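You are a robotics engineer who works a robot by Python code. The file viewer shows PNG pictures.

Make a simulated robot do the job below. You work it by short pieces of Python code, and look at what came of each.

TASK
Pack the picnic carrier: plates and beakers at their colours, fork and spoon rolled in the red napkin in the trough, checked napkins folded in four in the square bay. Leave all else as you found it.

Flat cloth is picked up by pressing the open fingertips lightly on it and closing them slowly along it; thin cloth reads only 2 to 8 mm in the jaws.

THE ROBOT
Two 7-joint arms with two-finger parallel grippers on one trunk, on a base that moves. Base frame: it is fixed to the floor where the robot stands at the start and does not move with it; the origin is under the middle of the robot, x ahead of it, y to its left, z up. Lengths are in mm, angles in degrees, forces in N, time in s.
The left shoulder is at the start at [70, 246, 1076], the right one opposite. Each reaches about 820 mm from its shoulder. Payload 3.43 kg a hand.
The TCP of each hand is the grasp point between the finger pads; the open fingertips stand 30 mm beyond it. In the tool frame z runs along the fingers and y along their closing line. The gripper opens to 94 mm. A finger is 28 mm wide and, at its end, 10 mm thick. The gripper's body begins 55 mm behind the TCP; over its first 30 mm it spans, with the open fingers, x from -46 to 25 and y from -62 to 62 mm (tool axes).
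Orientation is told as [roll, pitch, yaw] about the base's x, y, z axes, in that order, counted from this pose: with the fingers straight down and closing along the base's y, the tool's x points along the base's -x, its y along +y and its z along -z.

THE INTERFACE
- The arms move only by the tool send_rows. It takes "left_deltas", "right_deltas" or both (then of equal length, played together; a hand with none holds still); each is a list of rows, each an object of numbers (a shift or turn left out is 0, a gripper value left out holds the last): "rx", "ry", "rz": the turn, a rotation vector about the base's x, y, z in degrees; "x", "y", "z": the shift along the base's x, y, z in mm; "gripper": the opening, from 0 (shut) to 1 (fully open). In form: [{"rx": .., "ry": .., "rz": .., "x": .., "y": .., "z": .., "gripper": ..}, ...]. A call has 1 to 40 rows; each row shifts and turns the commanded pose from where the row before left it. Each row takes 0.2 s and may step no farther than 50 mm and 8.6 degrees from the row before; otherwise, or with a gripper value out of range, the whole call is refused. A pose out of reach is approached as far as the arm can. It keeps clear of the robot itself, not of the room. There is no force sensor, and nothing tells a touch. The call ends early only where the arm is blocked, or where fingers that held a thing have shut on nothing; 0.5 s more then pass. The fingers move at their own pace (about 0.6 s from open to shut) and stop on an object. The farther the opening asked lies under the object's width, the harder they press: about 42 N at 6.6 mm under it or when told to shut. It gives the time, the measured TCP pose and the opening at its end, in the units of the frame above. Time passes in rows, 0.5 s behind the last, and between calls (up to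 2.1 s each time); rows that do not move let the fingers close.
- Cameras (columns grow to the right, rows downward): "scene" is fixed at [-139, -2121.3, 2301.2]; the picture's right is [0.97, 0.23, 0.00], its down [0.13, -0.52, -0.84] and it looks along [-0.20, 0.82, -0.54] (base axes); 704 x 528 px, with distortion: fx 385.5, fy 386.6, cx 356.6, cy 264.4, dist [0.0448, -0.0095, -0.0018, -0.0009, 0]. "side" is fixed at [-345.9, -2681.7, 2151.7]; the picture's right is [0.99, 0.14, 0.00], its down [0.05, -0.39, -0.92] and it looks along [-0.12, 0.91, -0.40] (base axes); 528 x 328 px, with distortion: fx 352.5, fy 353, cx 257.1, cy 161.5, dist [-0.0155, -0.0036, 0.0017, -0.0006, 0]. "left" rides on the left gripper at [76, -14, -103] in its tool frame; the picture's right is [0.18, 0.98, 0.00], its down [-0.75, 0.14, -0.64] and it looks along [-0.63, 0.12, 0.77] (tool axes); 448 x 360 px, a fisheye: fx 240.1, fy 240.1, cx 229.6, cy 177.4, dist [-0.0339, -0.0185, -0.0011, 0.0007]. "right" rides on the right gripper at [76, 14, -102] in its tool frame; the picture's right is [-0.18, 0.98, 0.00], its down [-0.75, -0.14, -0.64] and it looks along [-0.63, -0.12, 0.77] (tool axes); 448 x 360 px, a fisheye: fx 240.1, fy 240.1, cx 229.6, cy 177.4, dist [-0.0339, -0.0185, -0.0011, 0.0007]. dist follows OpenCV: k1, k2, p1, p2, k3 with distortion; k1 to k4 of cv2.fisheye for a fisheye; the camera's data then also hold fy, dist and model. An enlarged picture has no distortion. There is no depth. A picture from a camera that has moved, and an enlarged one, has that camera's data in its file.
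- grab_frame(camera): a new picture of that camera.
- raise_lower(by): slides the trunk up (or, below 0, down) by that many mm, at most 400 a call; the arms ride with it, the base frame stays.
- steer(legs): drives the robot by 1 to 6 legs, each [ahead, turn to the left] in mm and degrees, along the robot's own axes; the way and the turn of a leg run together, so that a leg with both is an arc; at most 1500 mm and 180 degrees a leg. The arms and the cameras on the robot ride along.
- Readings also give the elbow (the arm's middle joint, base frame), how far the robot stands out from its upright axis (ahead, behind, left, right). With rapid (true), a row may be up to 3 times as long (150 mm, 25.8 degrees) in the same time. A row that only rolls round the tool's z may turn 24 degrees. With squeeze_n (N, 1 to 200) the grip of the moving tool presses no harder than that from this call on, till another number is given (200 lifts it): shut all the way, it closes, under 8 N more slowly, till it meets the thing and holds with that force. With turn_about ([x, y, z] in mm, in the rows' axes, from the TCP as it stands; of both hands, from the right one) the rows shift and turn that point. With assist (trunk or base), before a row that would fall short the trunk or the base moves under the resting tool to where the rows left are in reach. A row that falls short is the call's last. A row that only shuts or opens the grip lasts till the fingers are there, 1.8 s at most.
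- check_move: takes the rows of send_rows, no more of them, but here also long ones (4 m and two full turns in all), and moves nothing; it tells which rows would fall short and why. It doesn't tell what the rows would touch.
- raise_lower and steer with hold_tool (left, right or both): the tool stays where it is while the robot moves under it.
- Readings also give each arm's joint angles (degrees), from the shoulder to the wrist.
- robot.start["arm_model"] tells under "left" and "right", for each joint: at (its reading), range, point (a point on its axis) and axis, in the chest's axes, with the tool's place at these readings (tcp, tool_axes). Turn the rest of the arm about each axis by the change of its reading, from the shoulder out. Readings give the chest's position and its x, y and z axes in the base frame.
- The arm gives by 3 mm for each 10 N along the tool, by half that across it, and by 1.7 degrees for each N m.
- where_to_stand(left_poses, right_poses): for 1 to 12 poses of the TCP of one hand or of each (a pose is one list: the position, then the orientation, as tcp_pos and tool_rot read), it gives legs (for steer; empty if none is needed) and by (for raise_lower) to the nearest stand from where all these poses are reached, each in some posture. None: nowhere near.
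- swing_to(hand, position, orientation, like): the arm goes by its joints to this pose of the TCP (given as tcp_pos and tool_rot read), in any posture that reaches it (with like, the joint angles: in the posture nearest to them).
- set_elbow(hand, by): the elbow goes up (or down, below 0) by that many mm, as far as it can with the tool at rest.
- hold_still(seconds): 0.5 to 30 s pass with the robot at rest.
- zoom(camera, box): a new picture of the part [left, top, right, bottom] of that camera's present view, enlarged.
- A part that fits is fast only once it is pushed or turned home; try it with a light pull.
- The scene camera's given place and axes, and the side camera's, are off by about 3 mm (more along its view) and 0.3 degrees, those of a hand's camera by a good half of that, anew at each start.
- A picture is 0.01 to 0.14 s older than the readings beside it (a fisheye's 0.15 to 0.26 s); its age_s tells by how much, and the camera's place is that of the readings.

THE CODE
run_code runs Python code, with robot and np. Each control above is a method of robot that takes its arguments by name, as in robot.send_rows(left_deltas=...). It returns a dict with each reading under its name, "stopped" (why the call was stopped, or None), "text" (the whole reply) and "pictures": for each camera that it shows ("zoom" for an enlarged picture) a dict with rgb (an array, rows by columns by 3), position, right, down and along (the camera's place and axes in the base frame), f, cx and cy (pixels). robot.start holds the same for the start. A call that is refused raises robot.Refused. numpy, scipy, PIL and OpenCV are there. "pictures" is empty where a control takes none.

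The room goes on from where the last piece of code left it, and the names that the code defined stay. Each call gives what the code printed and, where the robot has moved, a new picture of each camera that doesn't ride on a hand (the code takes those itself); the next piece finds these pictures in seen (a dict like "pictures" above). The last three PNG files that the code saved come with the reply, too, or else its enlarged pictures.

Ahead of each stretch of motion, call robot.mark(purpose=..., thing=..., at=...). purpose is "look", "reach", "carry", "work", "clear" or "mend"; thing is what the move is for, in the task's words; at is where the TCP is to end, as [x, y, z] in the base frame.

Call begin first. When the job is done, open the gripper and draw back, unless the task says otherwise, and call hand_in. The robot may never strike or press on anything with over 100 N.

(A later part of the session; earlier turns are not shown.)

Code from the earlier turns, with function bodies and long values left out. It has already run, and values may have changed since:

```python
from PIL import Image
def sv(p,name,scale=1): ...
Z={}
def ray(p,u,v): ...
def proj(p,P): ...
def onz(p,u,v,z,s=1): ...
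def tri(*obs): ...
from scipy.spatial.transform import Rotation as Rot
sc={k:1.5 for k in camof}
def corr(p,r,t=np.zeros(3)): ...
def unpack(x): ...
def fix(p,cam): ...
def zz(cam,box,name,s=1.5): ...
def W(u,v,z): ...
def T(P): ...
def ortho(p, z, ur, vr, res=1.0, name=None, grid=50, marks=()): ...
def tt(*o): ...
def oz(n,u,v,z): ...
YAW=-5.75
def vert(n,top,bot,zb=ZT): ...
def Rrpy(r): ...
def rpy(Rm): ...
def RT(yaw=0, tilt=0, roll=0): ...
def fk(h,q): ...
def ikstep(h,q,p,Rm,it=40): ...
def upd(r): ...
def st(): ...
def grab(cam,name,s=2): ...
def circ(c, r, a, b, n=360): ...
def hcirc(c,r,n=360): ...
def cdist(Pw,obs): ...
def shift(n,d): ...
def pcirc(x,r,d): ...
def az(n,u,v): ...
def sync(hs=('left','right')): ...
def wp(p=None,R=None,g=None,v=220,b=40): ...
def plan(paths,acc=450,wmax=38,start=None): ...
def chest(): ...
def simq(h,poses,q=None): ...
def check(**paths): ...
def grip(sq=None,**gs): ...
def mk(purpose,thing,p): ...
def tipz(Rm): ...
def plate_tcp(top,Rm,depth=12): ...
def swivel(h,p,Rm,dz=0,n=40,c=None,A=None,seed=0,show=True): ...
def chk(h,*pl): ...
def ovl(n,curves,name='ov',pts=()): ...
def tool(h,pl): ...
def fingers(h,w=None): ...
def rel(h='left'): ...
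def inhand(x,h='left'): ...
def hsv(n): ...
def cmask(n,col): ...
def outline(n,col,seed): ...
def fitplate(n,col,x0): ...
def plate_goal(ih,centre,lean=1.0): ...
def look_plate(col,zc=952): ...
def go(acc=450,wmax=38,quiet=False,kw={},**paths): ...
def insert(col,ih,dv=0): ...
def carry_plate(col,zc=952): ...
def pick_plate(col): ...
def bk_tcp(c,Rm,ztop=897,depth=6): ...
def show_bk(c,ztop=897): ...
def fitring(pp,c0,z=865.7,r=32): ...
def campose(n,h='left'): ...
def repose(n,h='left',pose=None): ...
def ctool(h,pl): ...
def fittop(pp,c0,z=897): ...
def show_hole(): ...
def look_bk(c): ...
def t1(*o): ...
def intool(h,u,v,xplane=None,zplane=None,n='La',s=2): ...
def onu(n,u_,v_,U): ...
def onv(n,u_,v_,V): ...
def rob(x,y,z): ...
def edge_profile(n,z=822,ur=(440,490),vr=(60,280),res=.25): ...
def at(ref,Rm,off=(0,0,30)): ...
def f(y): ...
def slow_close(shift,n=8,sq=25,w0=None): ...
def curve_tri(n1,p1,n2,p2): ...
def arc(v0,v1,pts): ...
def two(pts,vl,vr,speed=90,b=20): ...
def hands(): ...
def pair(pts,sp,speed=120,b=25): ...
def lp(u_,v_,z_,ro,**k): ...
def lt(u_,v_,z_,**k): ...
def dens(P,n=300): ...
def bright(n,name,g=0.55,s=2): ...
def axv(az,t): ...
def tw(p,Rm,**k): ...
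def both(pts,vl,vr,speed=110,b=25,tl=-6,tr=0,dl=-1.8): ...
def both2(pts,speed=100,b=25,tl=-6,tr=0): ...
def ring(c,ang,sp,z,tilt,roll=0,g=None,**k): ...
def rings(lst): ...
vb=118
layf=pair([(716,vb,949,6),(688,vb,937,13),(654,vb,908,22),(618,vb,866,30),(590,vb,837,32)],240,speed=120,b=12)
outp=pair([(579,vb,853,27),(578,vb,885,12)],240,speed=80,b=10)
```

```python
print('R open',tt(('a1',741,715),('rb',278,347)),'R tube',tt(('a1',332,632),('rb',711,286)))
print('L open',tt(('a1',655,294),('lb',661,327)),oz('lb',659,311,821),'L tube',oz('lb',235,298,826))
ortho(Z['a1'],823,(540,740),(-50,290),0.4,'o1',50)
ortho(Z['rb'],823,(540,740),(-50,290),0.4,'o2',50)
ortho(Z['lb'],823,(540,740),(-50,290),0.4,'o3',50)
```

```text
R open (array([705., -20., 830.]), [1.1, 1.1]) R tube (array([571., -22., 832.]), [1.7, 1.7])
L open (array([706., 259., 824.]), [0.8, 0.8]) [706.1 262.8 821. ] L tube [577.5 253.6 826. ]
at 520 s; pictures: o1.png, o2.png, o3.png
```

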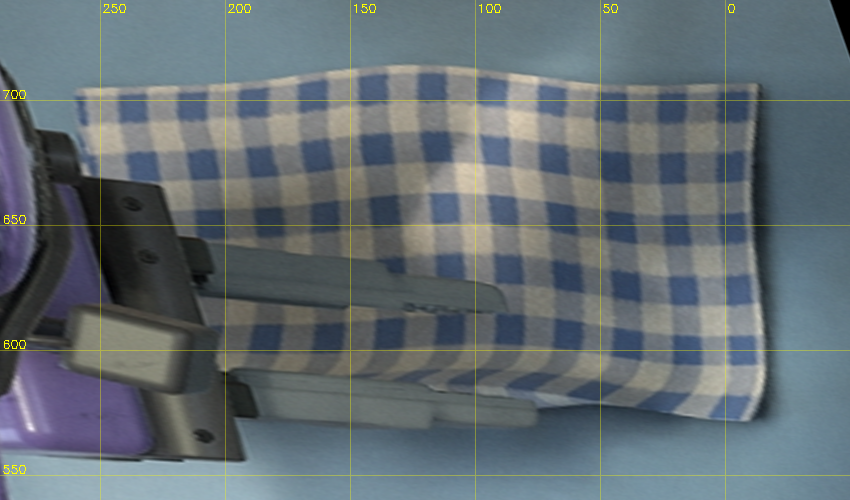

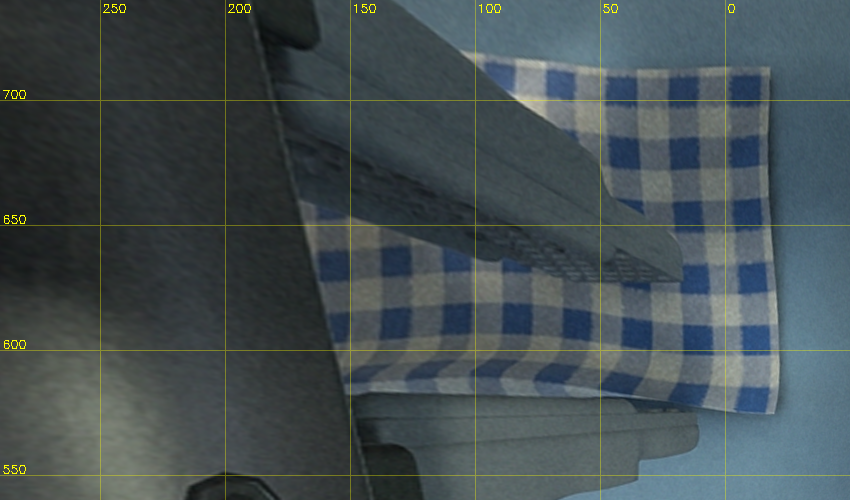

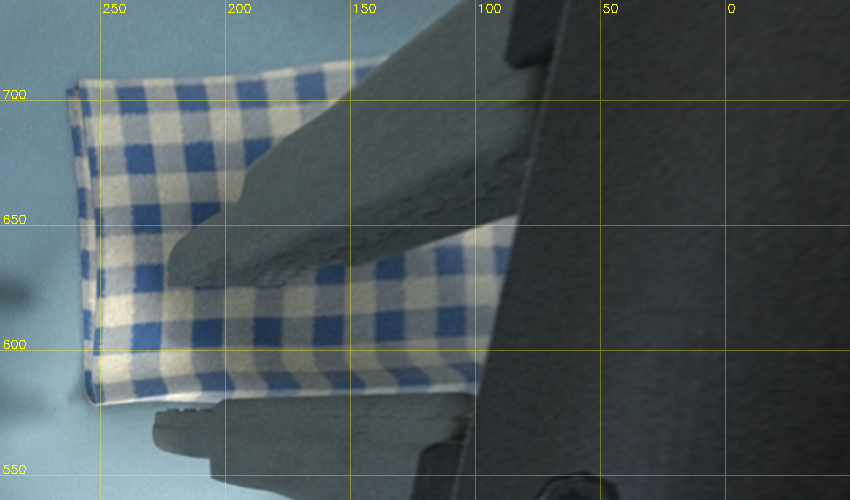

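```python
cb=(649,120)
pre=rings([ring((620,119),40,190,902,4,g=42,v=160),ring(cb,92,100,878,3,g=50,v=140,b=15),ring(cb,92,100,846,3,g=50,v=70)])
check(**pre)
mk('reach','blue checked napkin',pre['left'][-1]['p'])
go(**pre)
zz('scene',[535,272,595,320],'a1',1.5)
zz('left',[110,60,350,220],'lb',2)
zz('right',[110,60,350,220],'rb',2)
mks=[(cb[0]+s*50+du,cb[1]+s*1.7+dv) for s in (1,-1) for du in (-12,12) for dv in (-30,30)]
ortho(Z['rb'],824,(640,760),(10,230),0.25,'o1',10,marks=mks)
ortho(Z['lb'],832,(545,665),(10,230),0.25,'o2',10,marks=mks)
Image.open('a1.png').save('a1b.png')
```

```text
left rows 16 qmin [125.  14.  36. 112. -78. -65.  -0.] qmax [132.  51.  39. 131. -51. -49.  84.] err 0.2 elbow v 324.0 481.0 z 1266.0
right rows 16 qmin [  83.   -7.   64.   51.  -72. -102.  -90.] qmax [109.  23.  84. 117. -51. -79.  26.] err 0.2 elbow v -309.0 -155.0 z 1120.0
every row is in reach
left at [597.9 118.2 874.6] err [ 1.9 -0.  -1.4] w 48.3 elb [ 468.  324. 1301.] q [125, 14, 37, 112, -55, -49, 84] cz 1157.3
right at [700.5 122.1 874.8] err [-0.   0.3 -1.2] w 48.3 elb [ 528. -154. 1120.] q [83, -7, 82, 51, -58, -98, -90] cz 1157.3
at 524 s; pictures: scene, side, o1.png, o2.png, a1b.png
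```

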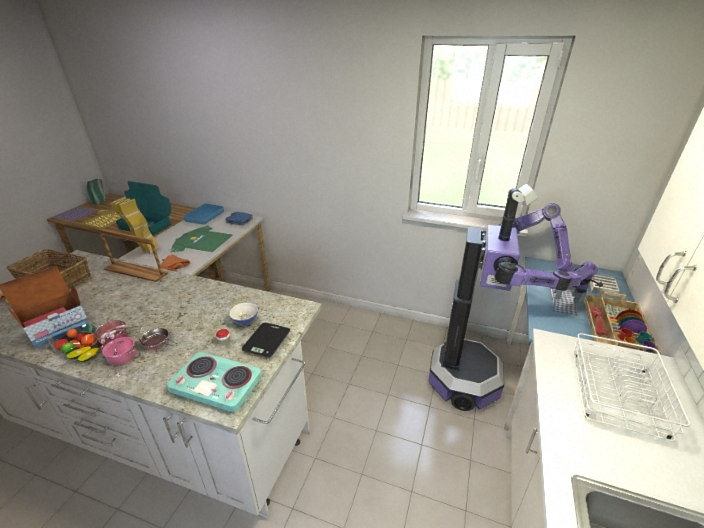

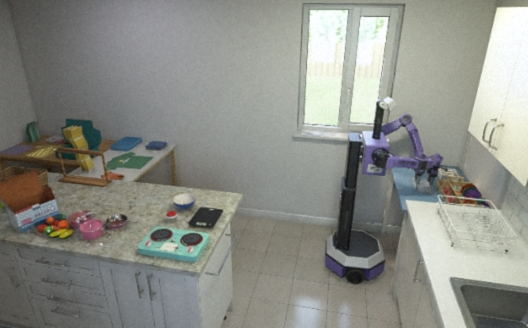

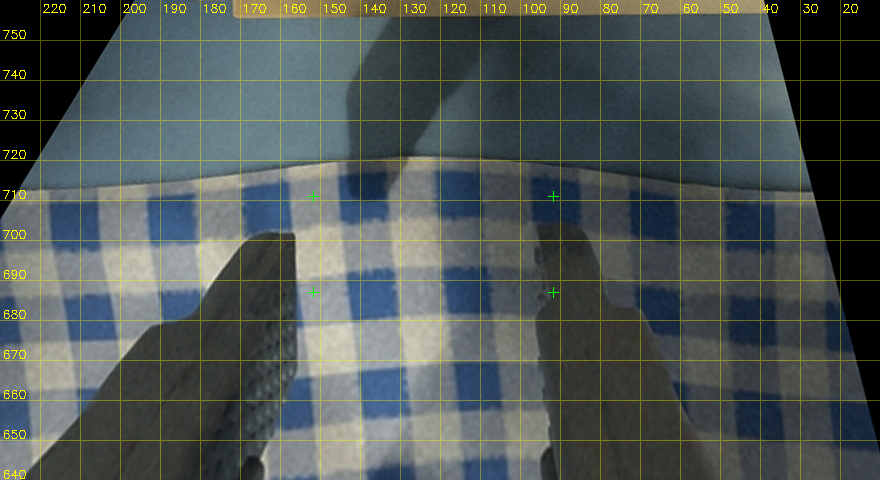

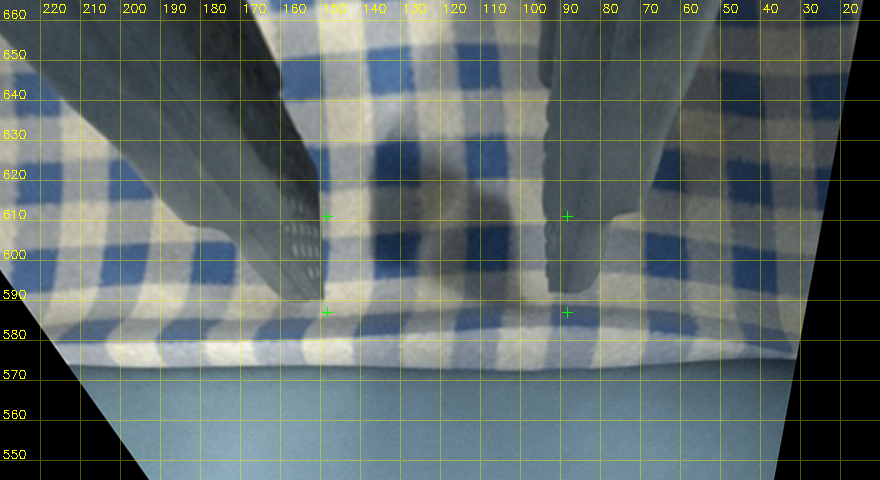

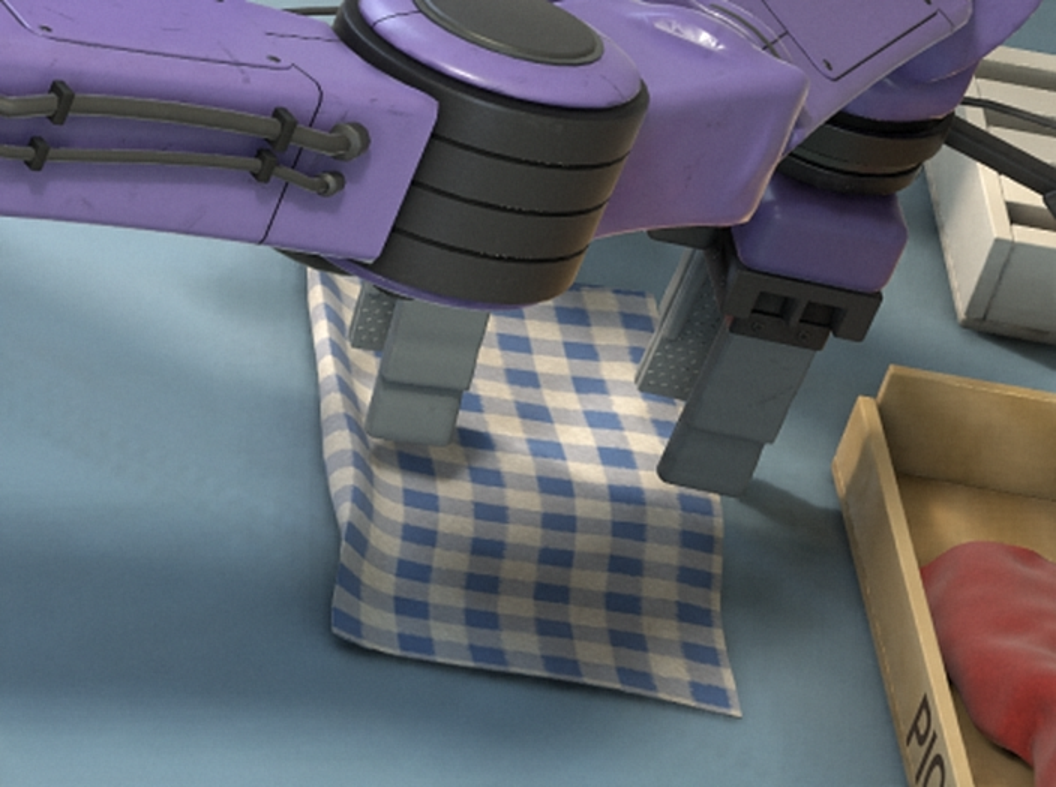

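```python
cb=(646.5,120); SP=106
dn=rings([ring(cb,92,SP,827,3,g=50,v=50,b=3),ring(cb,92,SP,819.3,3,g=50,v=20)])
dn['left'][-1]['p'][2]+=0.2
mk('reach','blue checked napkin',dn['left'][-1]['p'])
go(**dn)
mk('work','blue checked napkin',dn['left'][-1]['p'])
slow_close(dict(left=(0,0,0),right=(0,0,0)),n=16,sq=35)
zz('scene',[535,272,595,320],'a1',1.5)
zz('left',[110,60,350,220],'lb',2)
zz('right',[110,60,350,220],'rb',2)
```

```text
left at [591.4 117.9 852. ] err [ 0.9 -0.2  2.5] w 48.3 elb [ 477.  317. 1289.] q [122, 13, 36, 112, -59, -46, 86] cz 1157.6
right at [700.5 122.3 851.7] err [-0.6  0.4  2.4] w 48.3 elb [ 524. -148. 1109.] q [81, -8, 81, 48, -60, -96, -93] cz 1157.6
left width 2.9 at [591.5 116.8 852.2] None
right width 2.6 at [699.9 122.2 851.8] None
at 531 s; pictures: scene, side, a1.png, lb.png, rb.png
```

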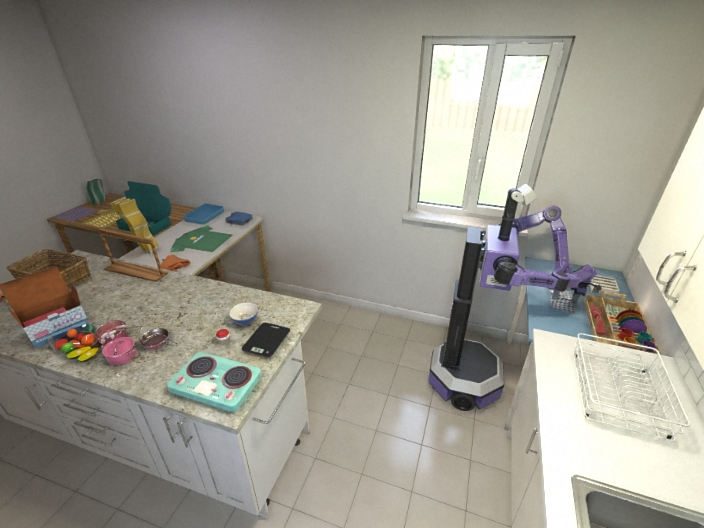

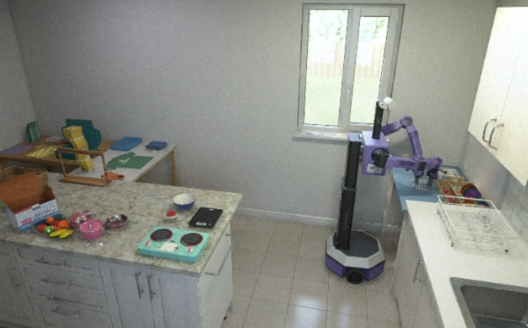

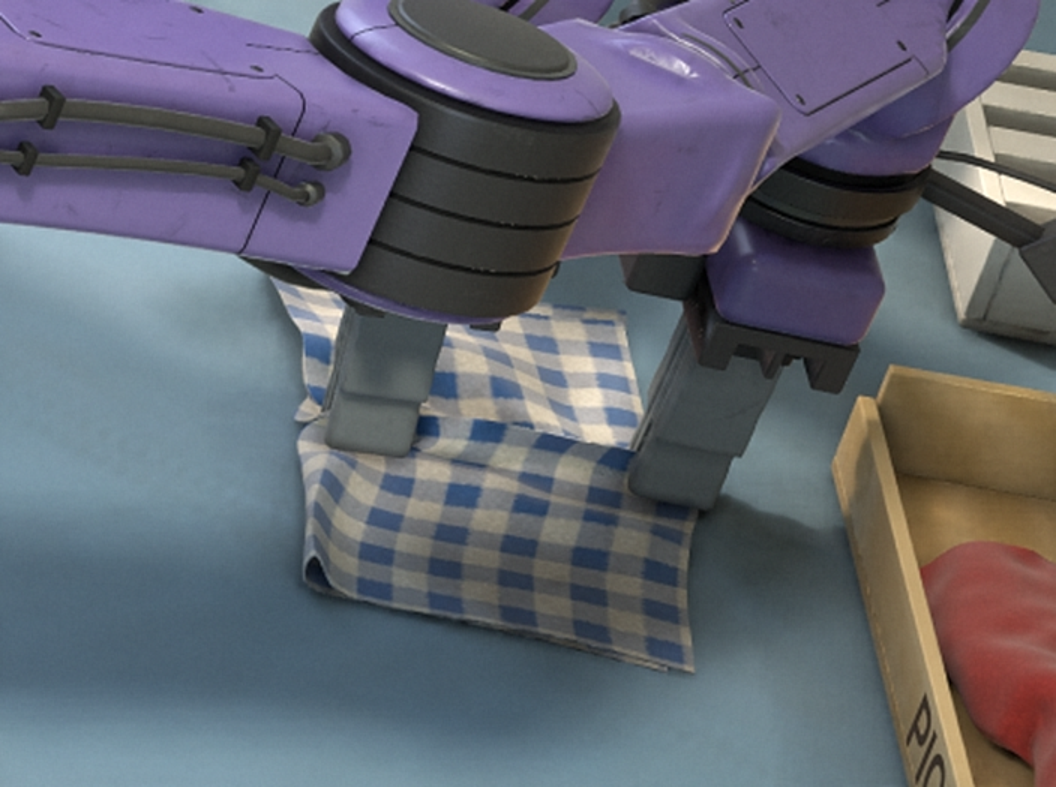

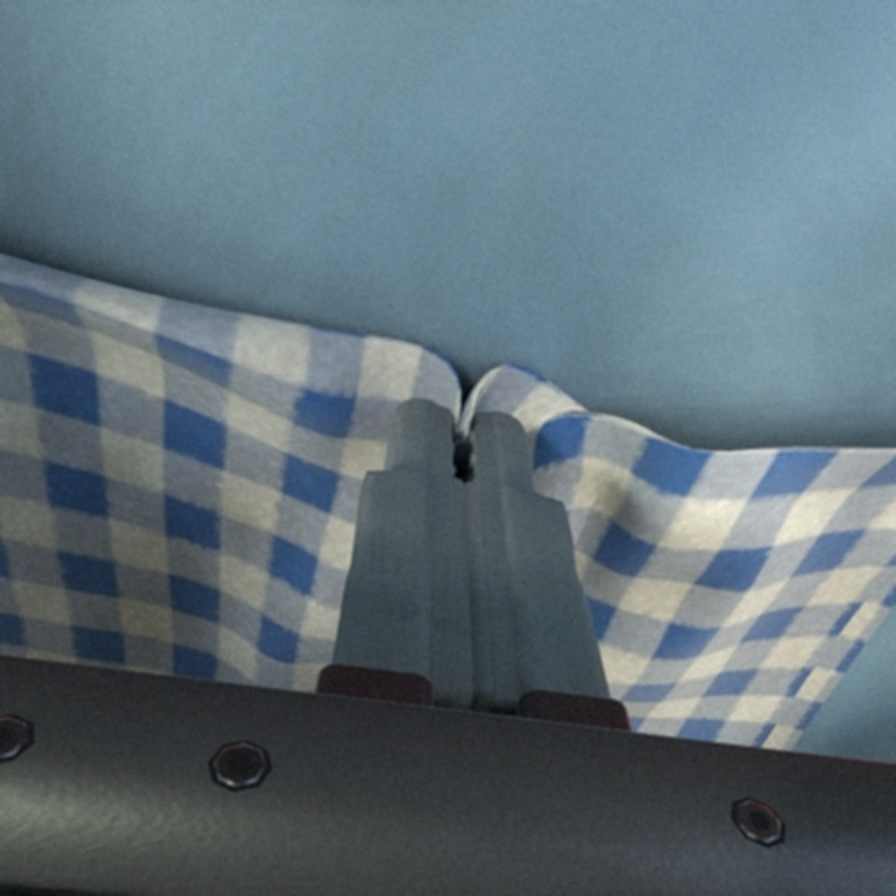

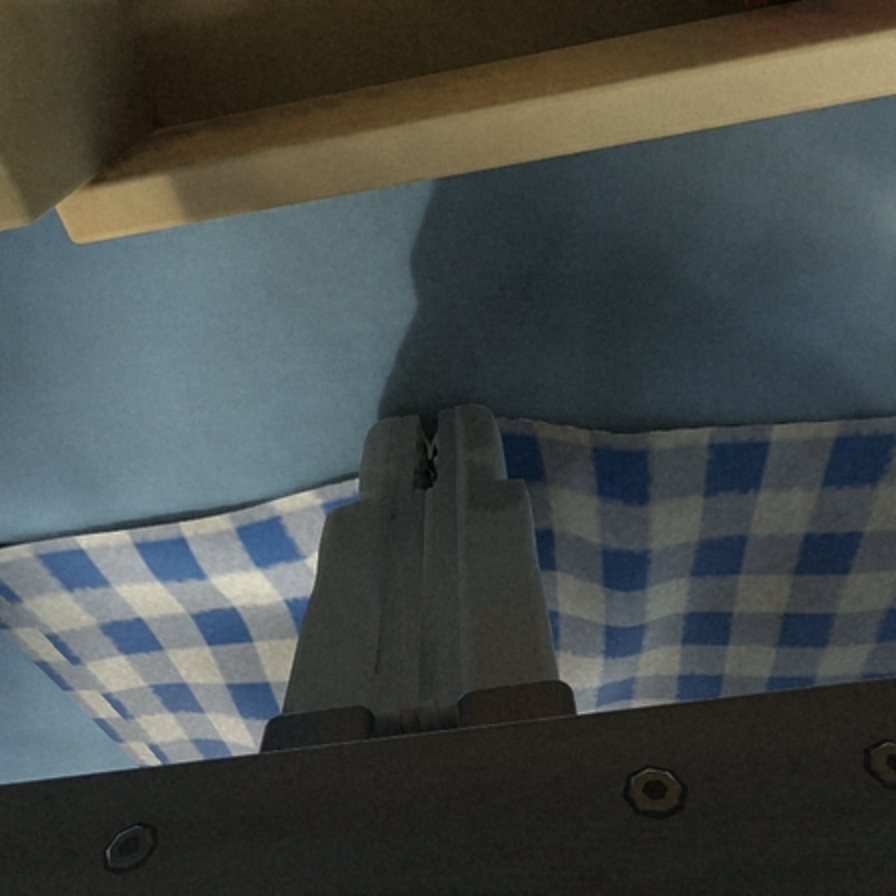

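```python
up=rings([ring(cb,92,SP,845,3,v=45,b=8),ring(cb,92,SP,966,3,v=90)])
mk('work','blue checked napkin',up['left'][-1]['p'])
go(**up)
zz('scene',[545,265,600,310],'a1',1.5)
zz('left',[150,20,310,180],'lb',2)
zz('right',[150,20,310,180],'rb',2)
```

```text
left at [592.2 118.1 994.4] err [ 1.8  0.  -1.6] w 2.6 elb [ 415.  357. 1351.] q [139, 22, 44, 116, -38, -65, 81] cz 1156.4
right at [700.3 121.5 993.7] err [-0.8 -0.4 -2.3] w 2.6 elb [ 532. -164. 1181.] q [95, -5, 87, 55, -44, -111, -83] cz 1156.4
at 535 s; pictures: scene, side, a1.png, lb.png, rb.png
```

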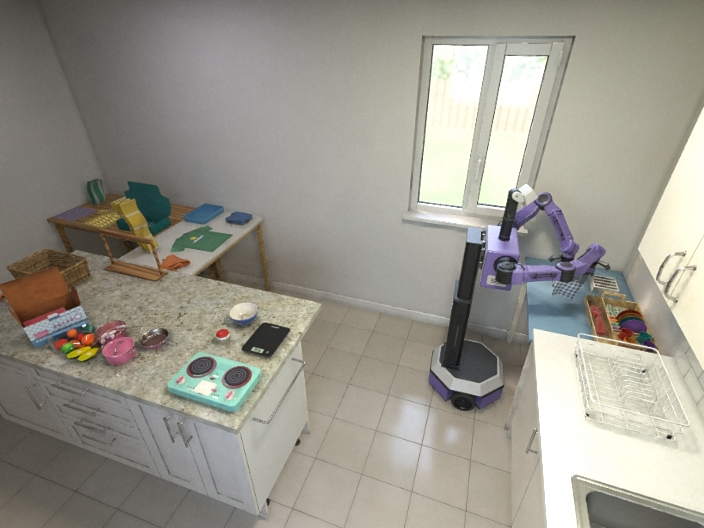

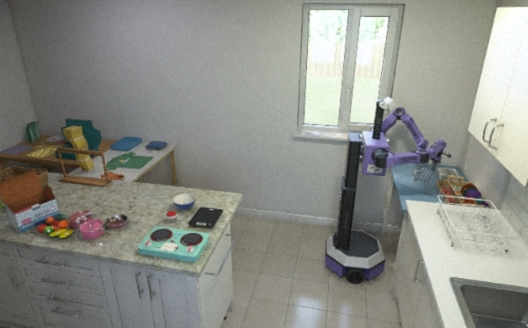

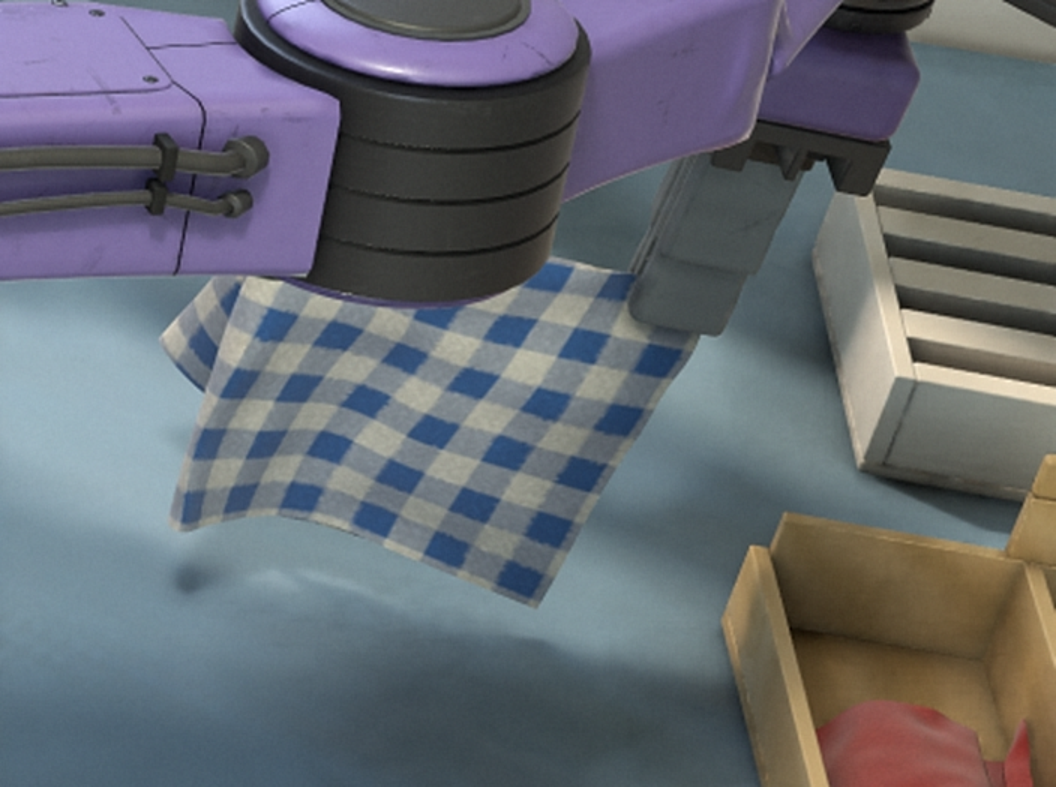

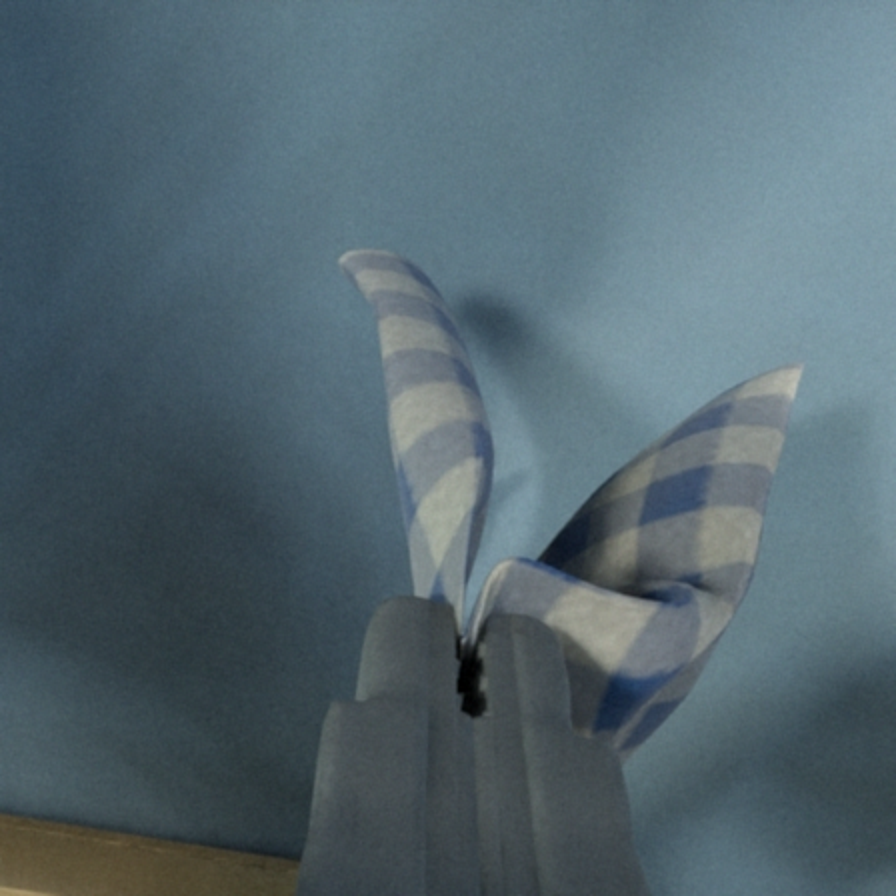

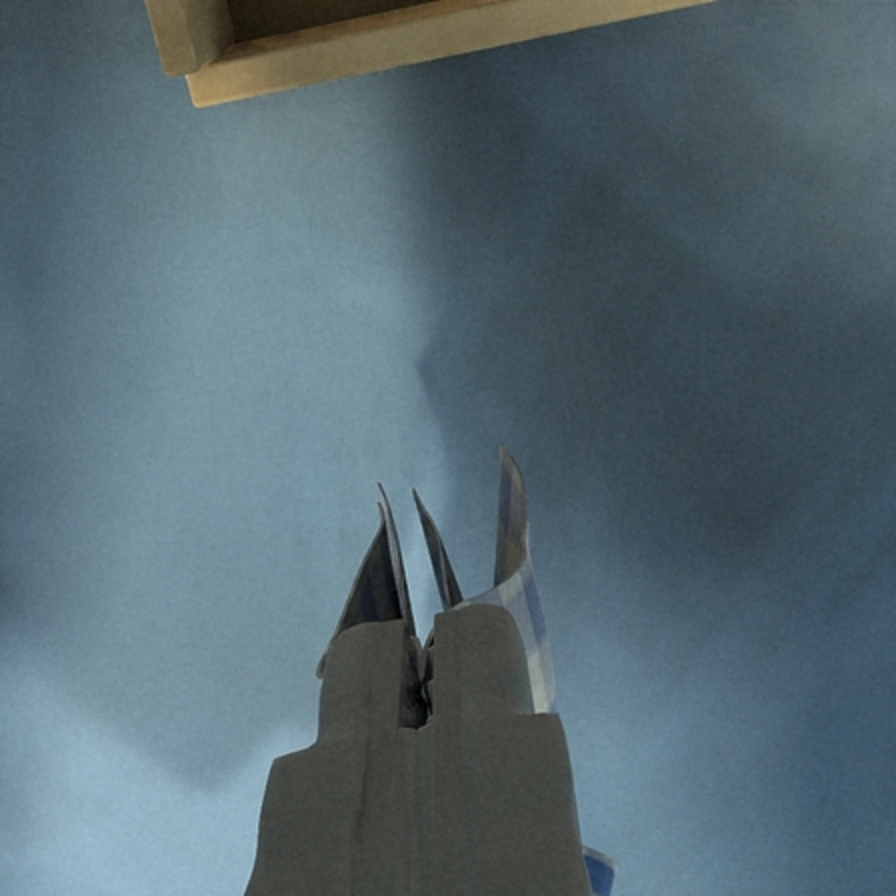

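```python
import inspect
print(st())
zz('scene',[500,230,680,365],'ov')
```

```text
left T [592.2 118.1 994.4] rot [-0.1, -3.1, -3.9] w 2.6 elb [ 415.  357. 1351.] q [139, 22, 44, 116, -38, -65, 81]
right T [700.3 121.5 993.7] rot [-0.3, -3.3, 176.2] w 2.6 elb [ 532. -164. 1181.] q [95, -5, 87, 55, -44, -111, -83]
base [167.   7.] 3.1 chest z 1156.4 t 534.1 stopped None
None
at 535 s; pictures: ov.png
```

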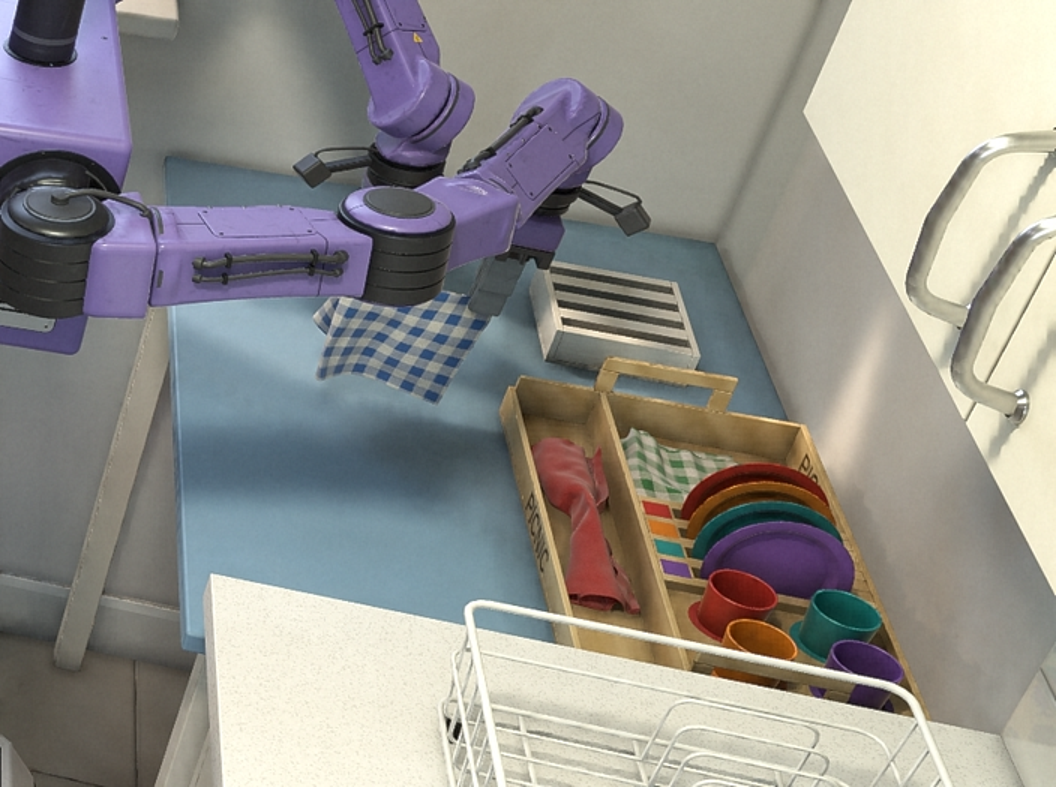

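```python
vc=62
carry=rings([ring((680,105),50,SP,1012,3,6), ring((770,80),8,SP,1028,3,26), ring((870,vc),0,SP,1024,3,48), ring((1000,vc),0,SP,1003,3,65)])
print(check(**carry))
print(SP)
```

```text
left rows 20 qmin [  98.    5.   45.   48. -123.  -81.    1.] qmax [139.  28.  61. 115. -37. -35.  79.] err 0.1 elbow v 274.0 381.0 z 1180.0
right rows 20 qmin [  96.   -4.   61.   43. -121. -111.  -80.] qmax [112.  19.  86.  85. -43. -45.  11.] err 0.1 elbow v -287.0 -168.0 z 1171.0
every row is in reach
None
106
at 535 s; pictures: scene, side
```

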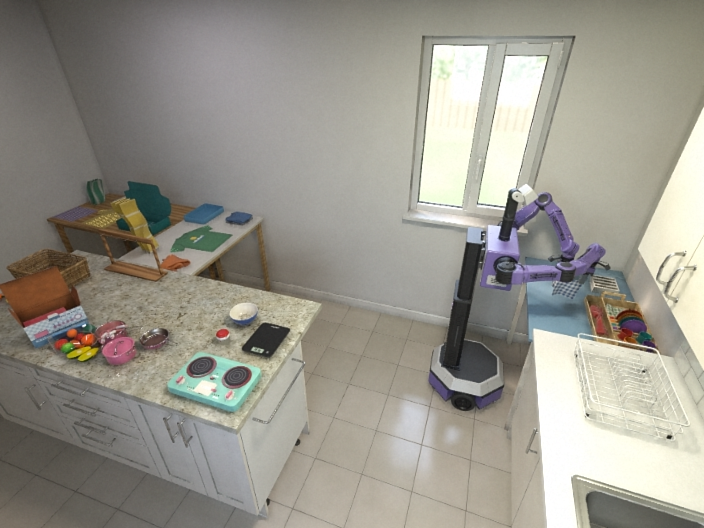

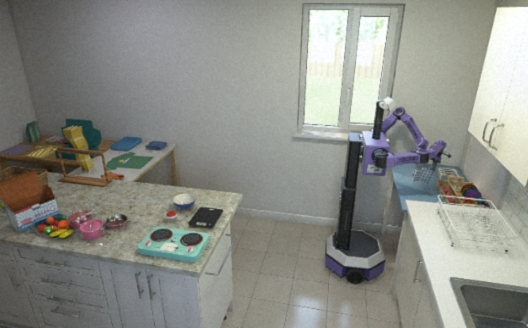

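```python
carry=rings([ring((680,105),50,SP,1012,3,6), ring((770,80),8,SP,1028,3,26), ring((870,vc),0,SP,1024,3,48), ring((992,vc),0,SP,1005,3,65)])
mk('carry','blue checked napkin',(965,vc,1018))
go(**carry,wmax=30)
st()
zz('left',[110,0,350,240],'lb',2); zz('right',[110,0,350,240],'rb',2); zz('scene',[590,255,670,335],'sb')
```

```text
left at [ 964.   113.9 1015.5] err [ 0.7 -1.8 -2.2] w 2.6 elb [ 511.  281. 1187.] q [99, 6, 57, 52, -124, -37, 6] cz 1156.5
right at [ 963.9    8.6 1015.6] err [-0.9  0.3 -2.1] w 2.2 elb [ 540. -204. 1175.] q [96, 2, 62, 48, -123, -48, 11] cz 1156.5
left T [ 964.   113.9 1015.5] rot [64.9, -2.7, -96.0] w 2.6 elb [ 511.  281. 1187.] q [99, 6, 57, 52, -124, -37, 6]
right T [ 963.9    8.6 1015.6] rot [-64.9, -3.2, 84.5] w 2.2 elb [ 540. -204. 1175.] q [96, 2, 62, 48, -123, -48, 11]
base [167.   7.] 3.1 chest z 1156.5 t 540.1 stopped None
at 540 s; pictures: scene, side, lb.png, rb.png, sb.png
```

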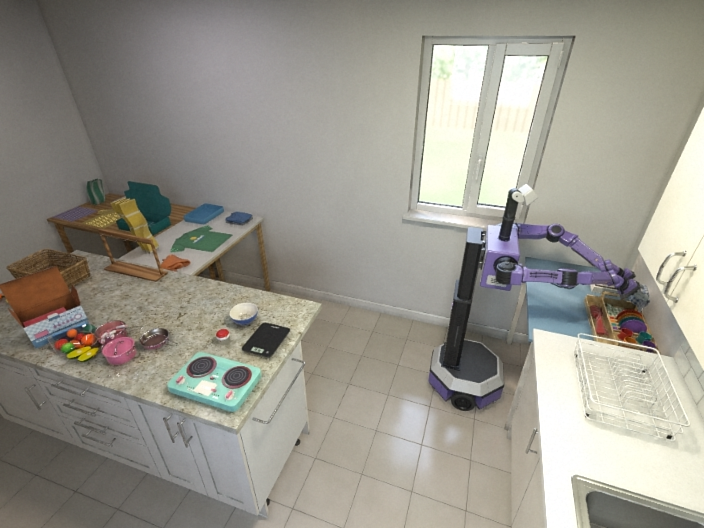

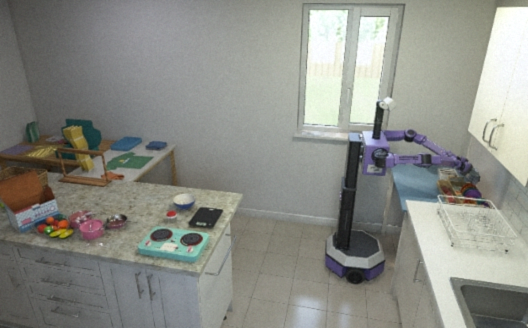

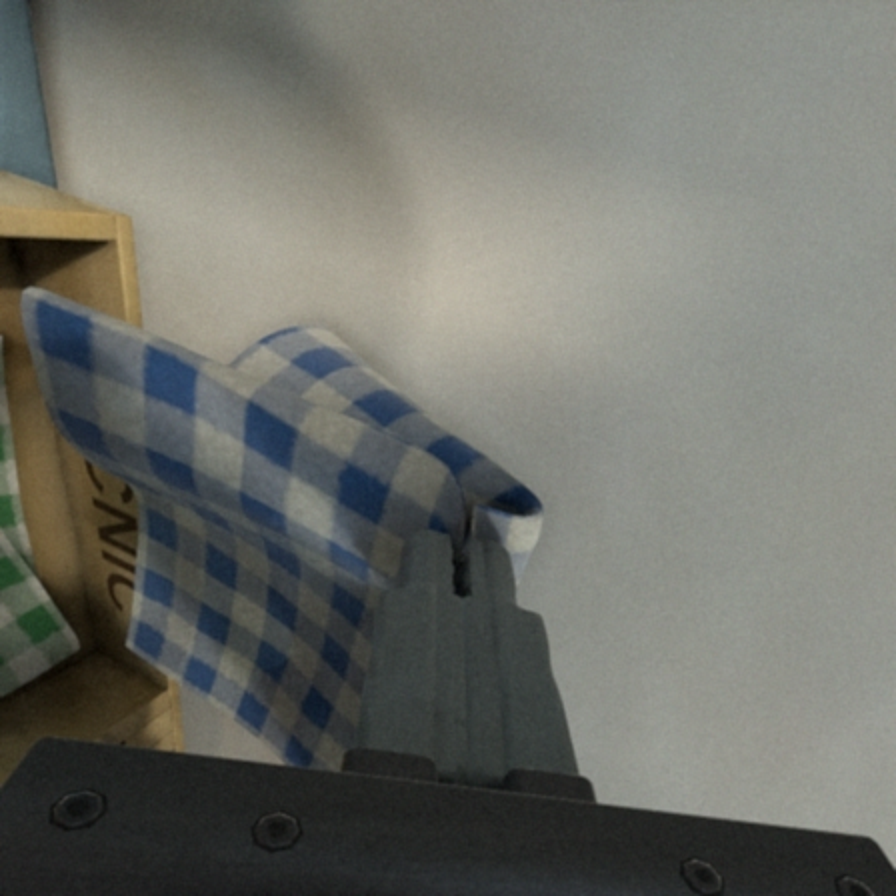

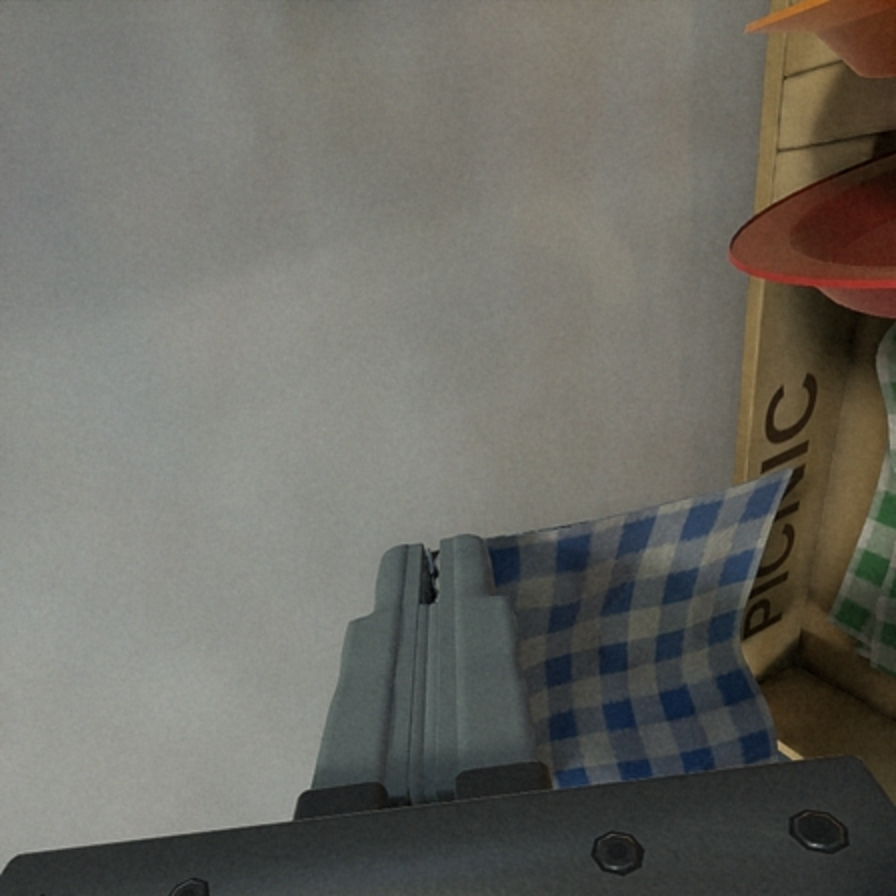

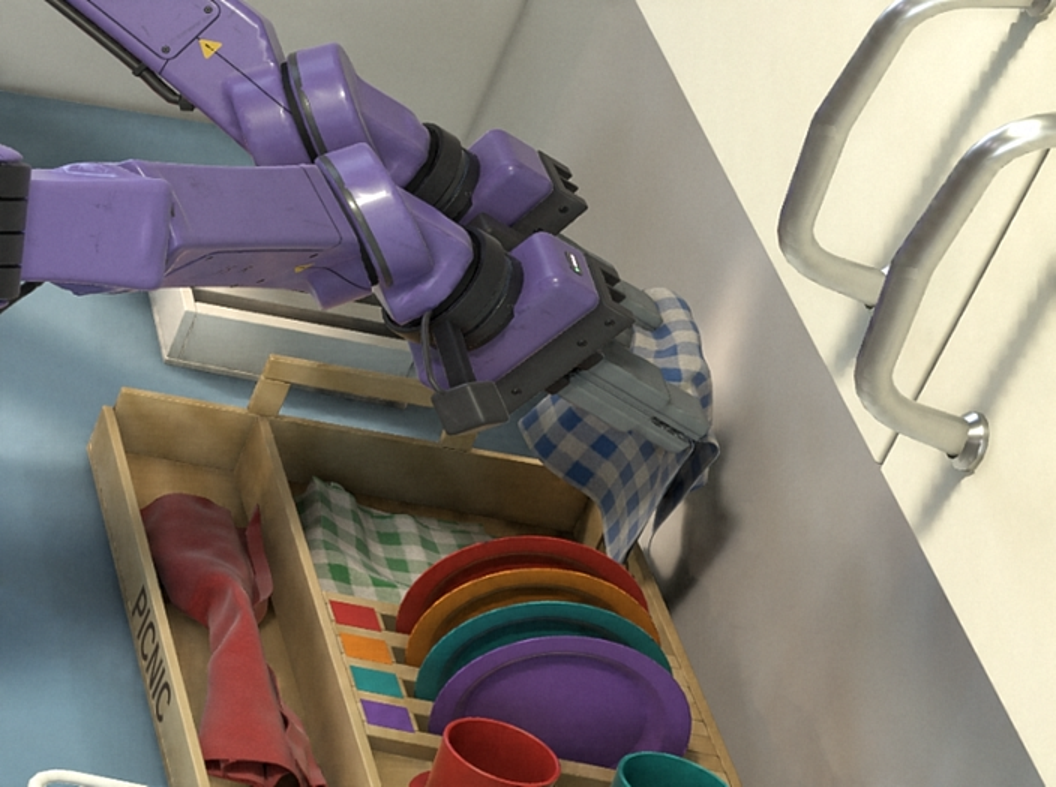

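```python
sc['lb']=2; sc['rb']=2; sc['sb']=1.5
print('near open',tt(('lb',130,645),('rb',793,467)), tt(('lb',130,645),('rb',793,467),('sb',620,560)))
print('near tube',tt(('lb',28,290),('sb',521,420)))
print('tube top',tt(('lb',540,512),('sb',660,290)))
zz('scene',[625,280,657,312],'s2'); zz('right',[190,110,260,180],'r2',1.5); zz('side',[455,170,490,205],'d2')
```

```text
near open (array([998.,  27., 878.]), [0.5, 0.5]) (array([995.,  30., 888.]), [3.9, 7.9, 8.8])
near tube (array([968., 155., 902.]), [0.1, 0.1])
tube top (array([ 999.,  139., 1016.]), [1.4, 1.4])
at 540 s; pictures: s2.png, r2.png, d2.png
```

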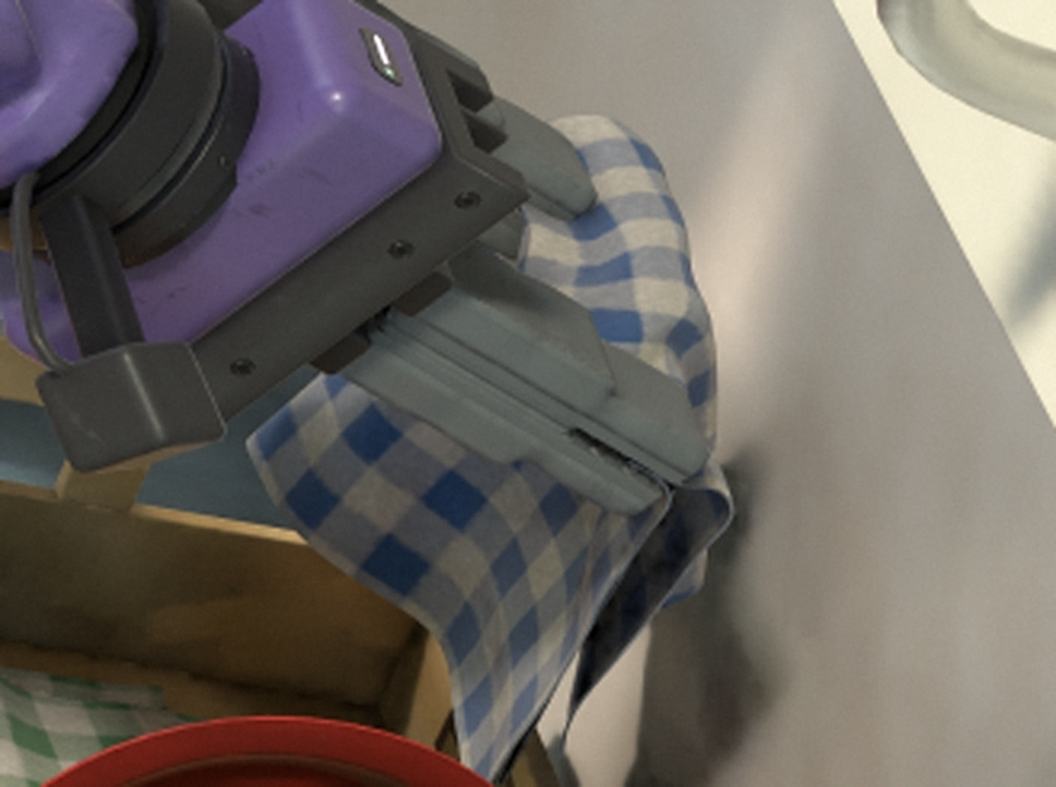

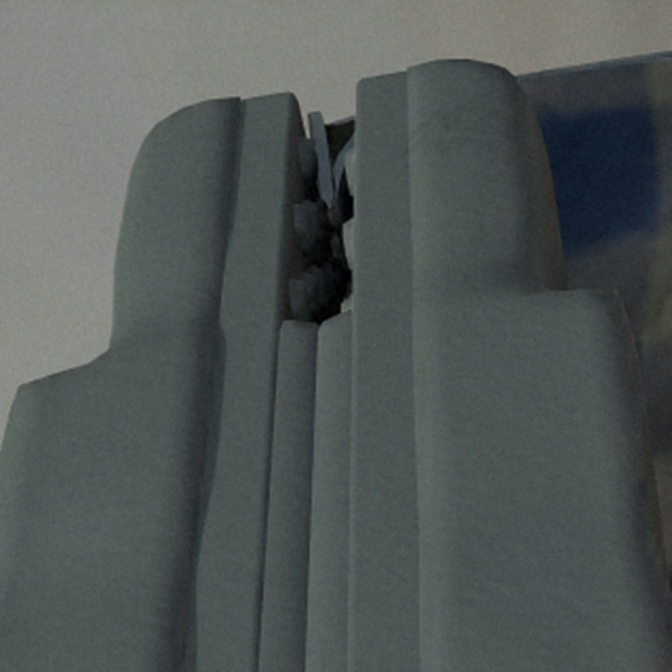

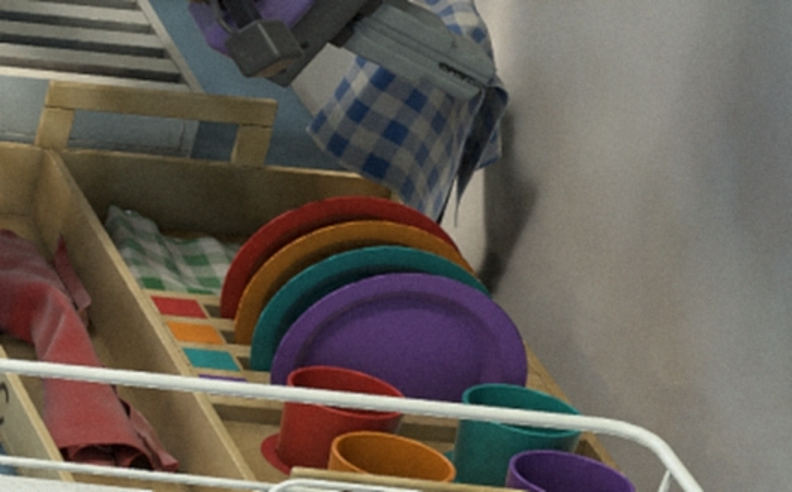

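```python
def ring2(u,v,z,roll,ax=0,az=0,tilt=3,sp=None,g=None,**k):
    sp=sp or SP
    Q=Rot.from_euler('xz',[ax,az],degrees=True).as_matrix()      # table axes
    Y=Rot.from_euler('z',YAW,degrees=True).as_matrix()
    Qb=Y@Q@Y.T
    Ra,Rb=Qb@RT(-90,tilt,roll),Qb@RT(90,tilt,-roll)
    c=np.array([u,v,z],float)
    pl=c+Q@np.array([-1.5,sp/2,0]); pr=c+Q@np.array([0,-sp/2,0])
    return wp(at(pl,Ra),Ra,g,**k),wp(at(pr,Rb),Rb,g,**k)
def r2(u,z,roll,ax,az,spd=100,b=15,v_=None,**k):
    a,b_=ring2(u,vc if v_ is None else v_,z,roll,ax,az,**k)
    for w in (a,b_): w['v']=spd; w['b']=b
    return a,b_
vc=61
print('far open corner',onv('s2',565,730,22), onv('s2',500,785,27))
low=rings([r2(1001,985,65,-5,-5,70),r2(1003,964,65,-6,-6,50)])
arc=[r2(1001,957,65,-6,-6,80),r2(982,948,60,-6,-6,110),r2(958,935,54,-5,-6,130),r2(936,916,47,-3.5,-6,130),r2(914,891,40,-2,-6,110),r2(897,870,34,0,-6,80)]
check(**rings([r2(1001,985,65,-5,-5,70),r2(1003,964,65,-6,-6,50)]+arc))
for x in low['left'][-1:],low['right'][-1:]: print(x[0]['p'].round())
```

```text
far open corner [1001.3   22.   918.5] [996.3  27.  896.8]
left rows 12 qmin [  92.    5.   52.   41. -128.  -44.  -33.] qmax [ 99.  11.  57.  58. -77. -19.   6.] err 0.2 elbow v 273.0 303.0 z 1149.0
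right rows 12 qmin [  89.   -9.   61.   30. -122.  -66.   -0.] qmax [ 95.   6.  71.  55. -94. -49.  10.] err 0.2 elbow v -220.0 -150.0 z 1136.0
every row is in reach
[980. 118. 971.]
[971.  12. 982.]
at 540 s; pictures: scene, side
```

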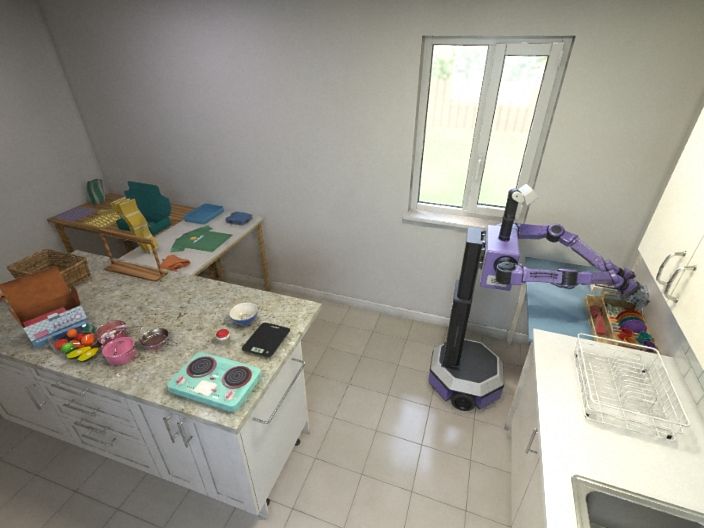

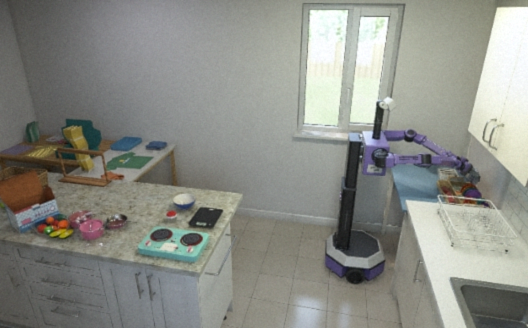

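```python
mk('carry','blue checked napkin',(976,vc+4,976))
go(**low,wmax=25)
zz('left',[110,0,350,240],'lb',2); zz('right',[110,0,350,240],'rb',2); zz('scene',[608,280,660,328],'sb')
```

```text
left at [980.9 117.4 969.5] err [ 0.7 -1.  -1.5] w 2.6 elb [ 515.  270. 1149.] q [92, 4, 55, 40, -127, -18, 1] cz 1156.5
right at [970.3  12.5 980.1] err [-0.2  0.4 -2.1] w 2.2 elb [ 529. -152. 1138.] q [89, -8, 60, 31, -120, -51, 7] cz 1156.5
at 542 s; pictures: scene, side, lb.png, rb.png, sb.png
```

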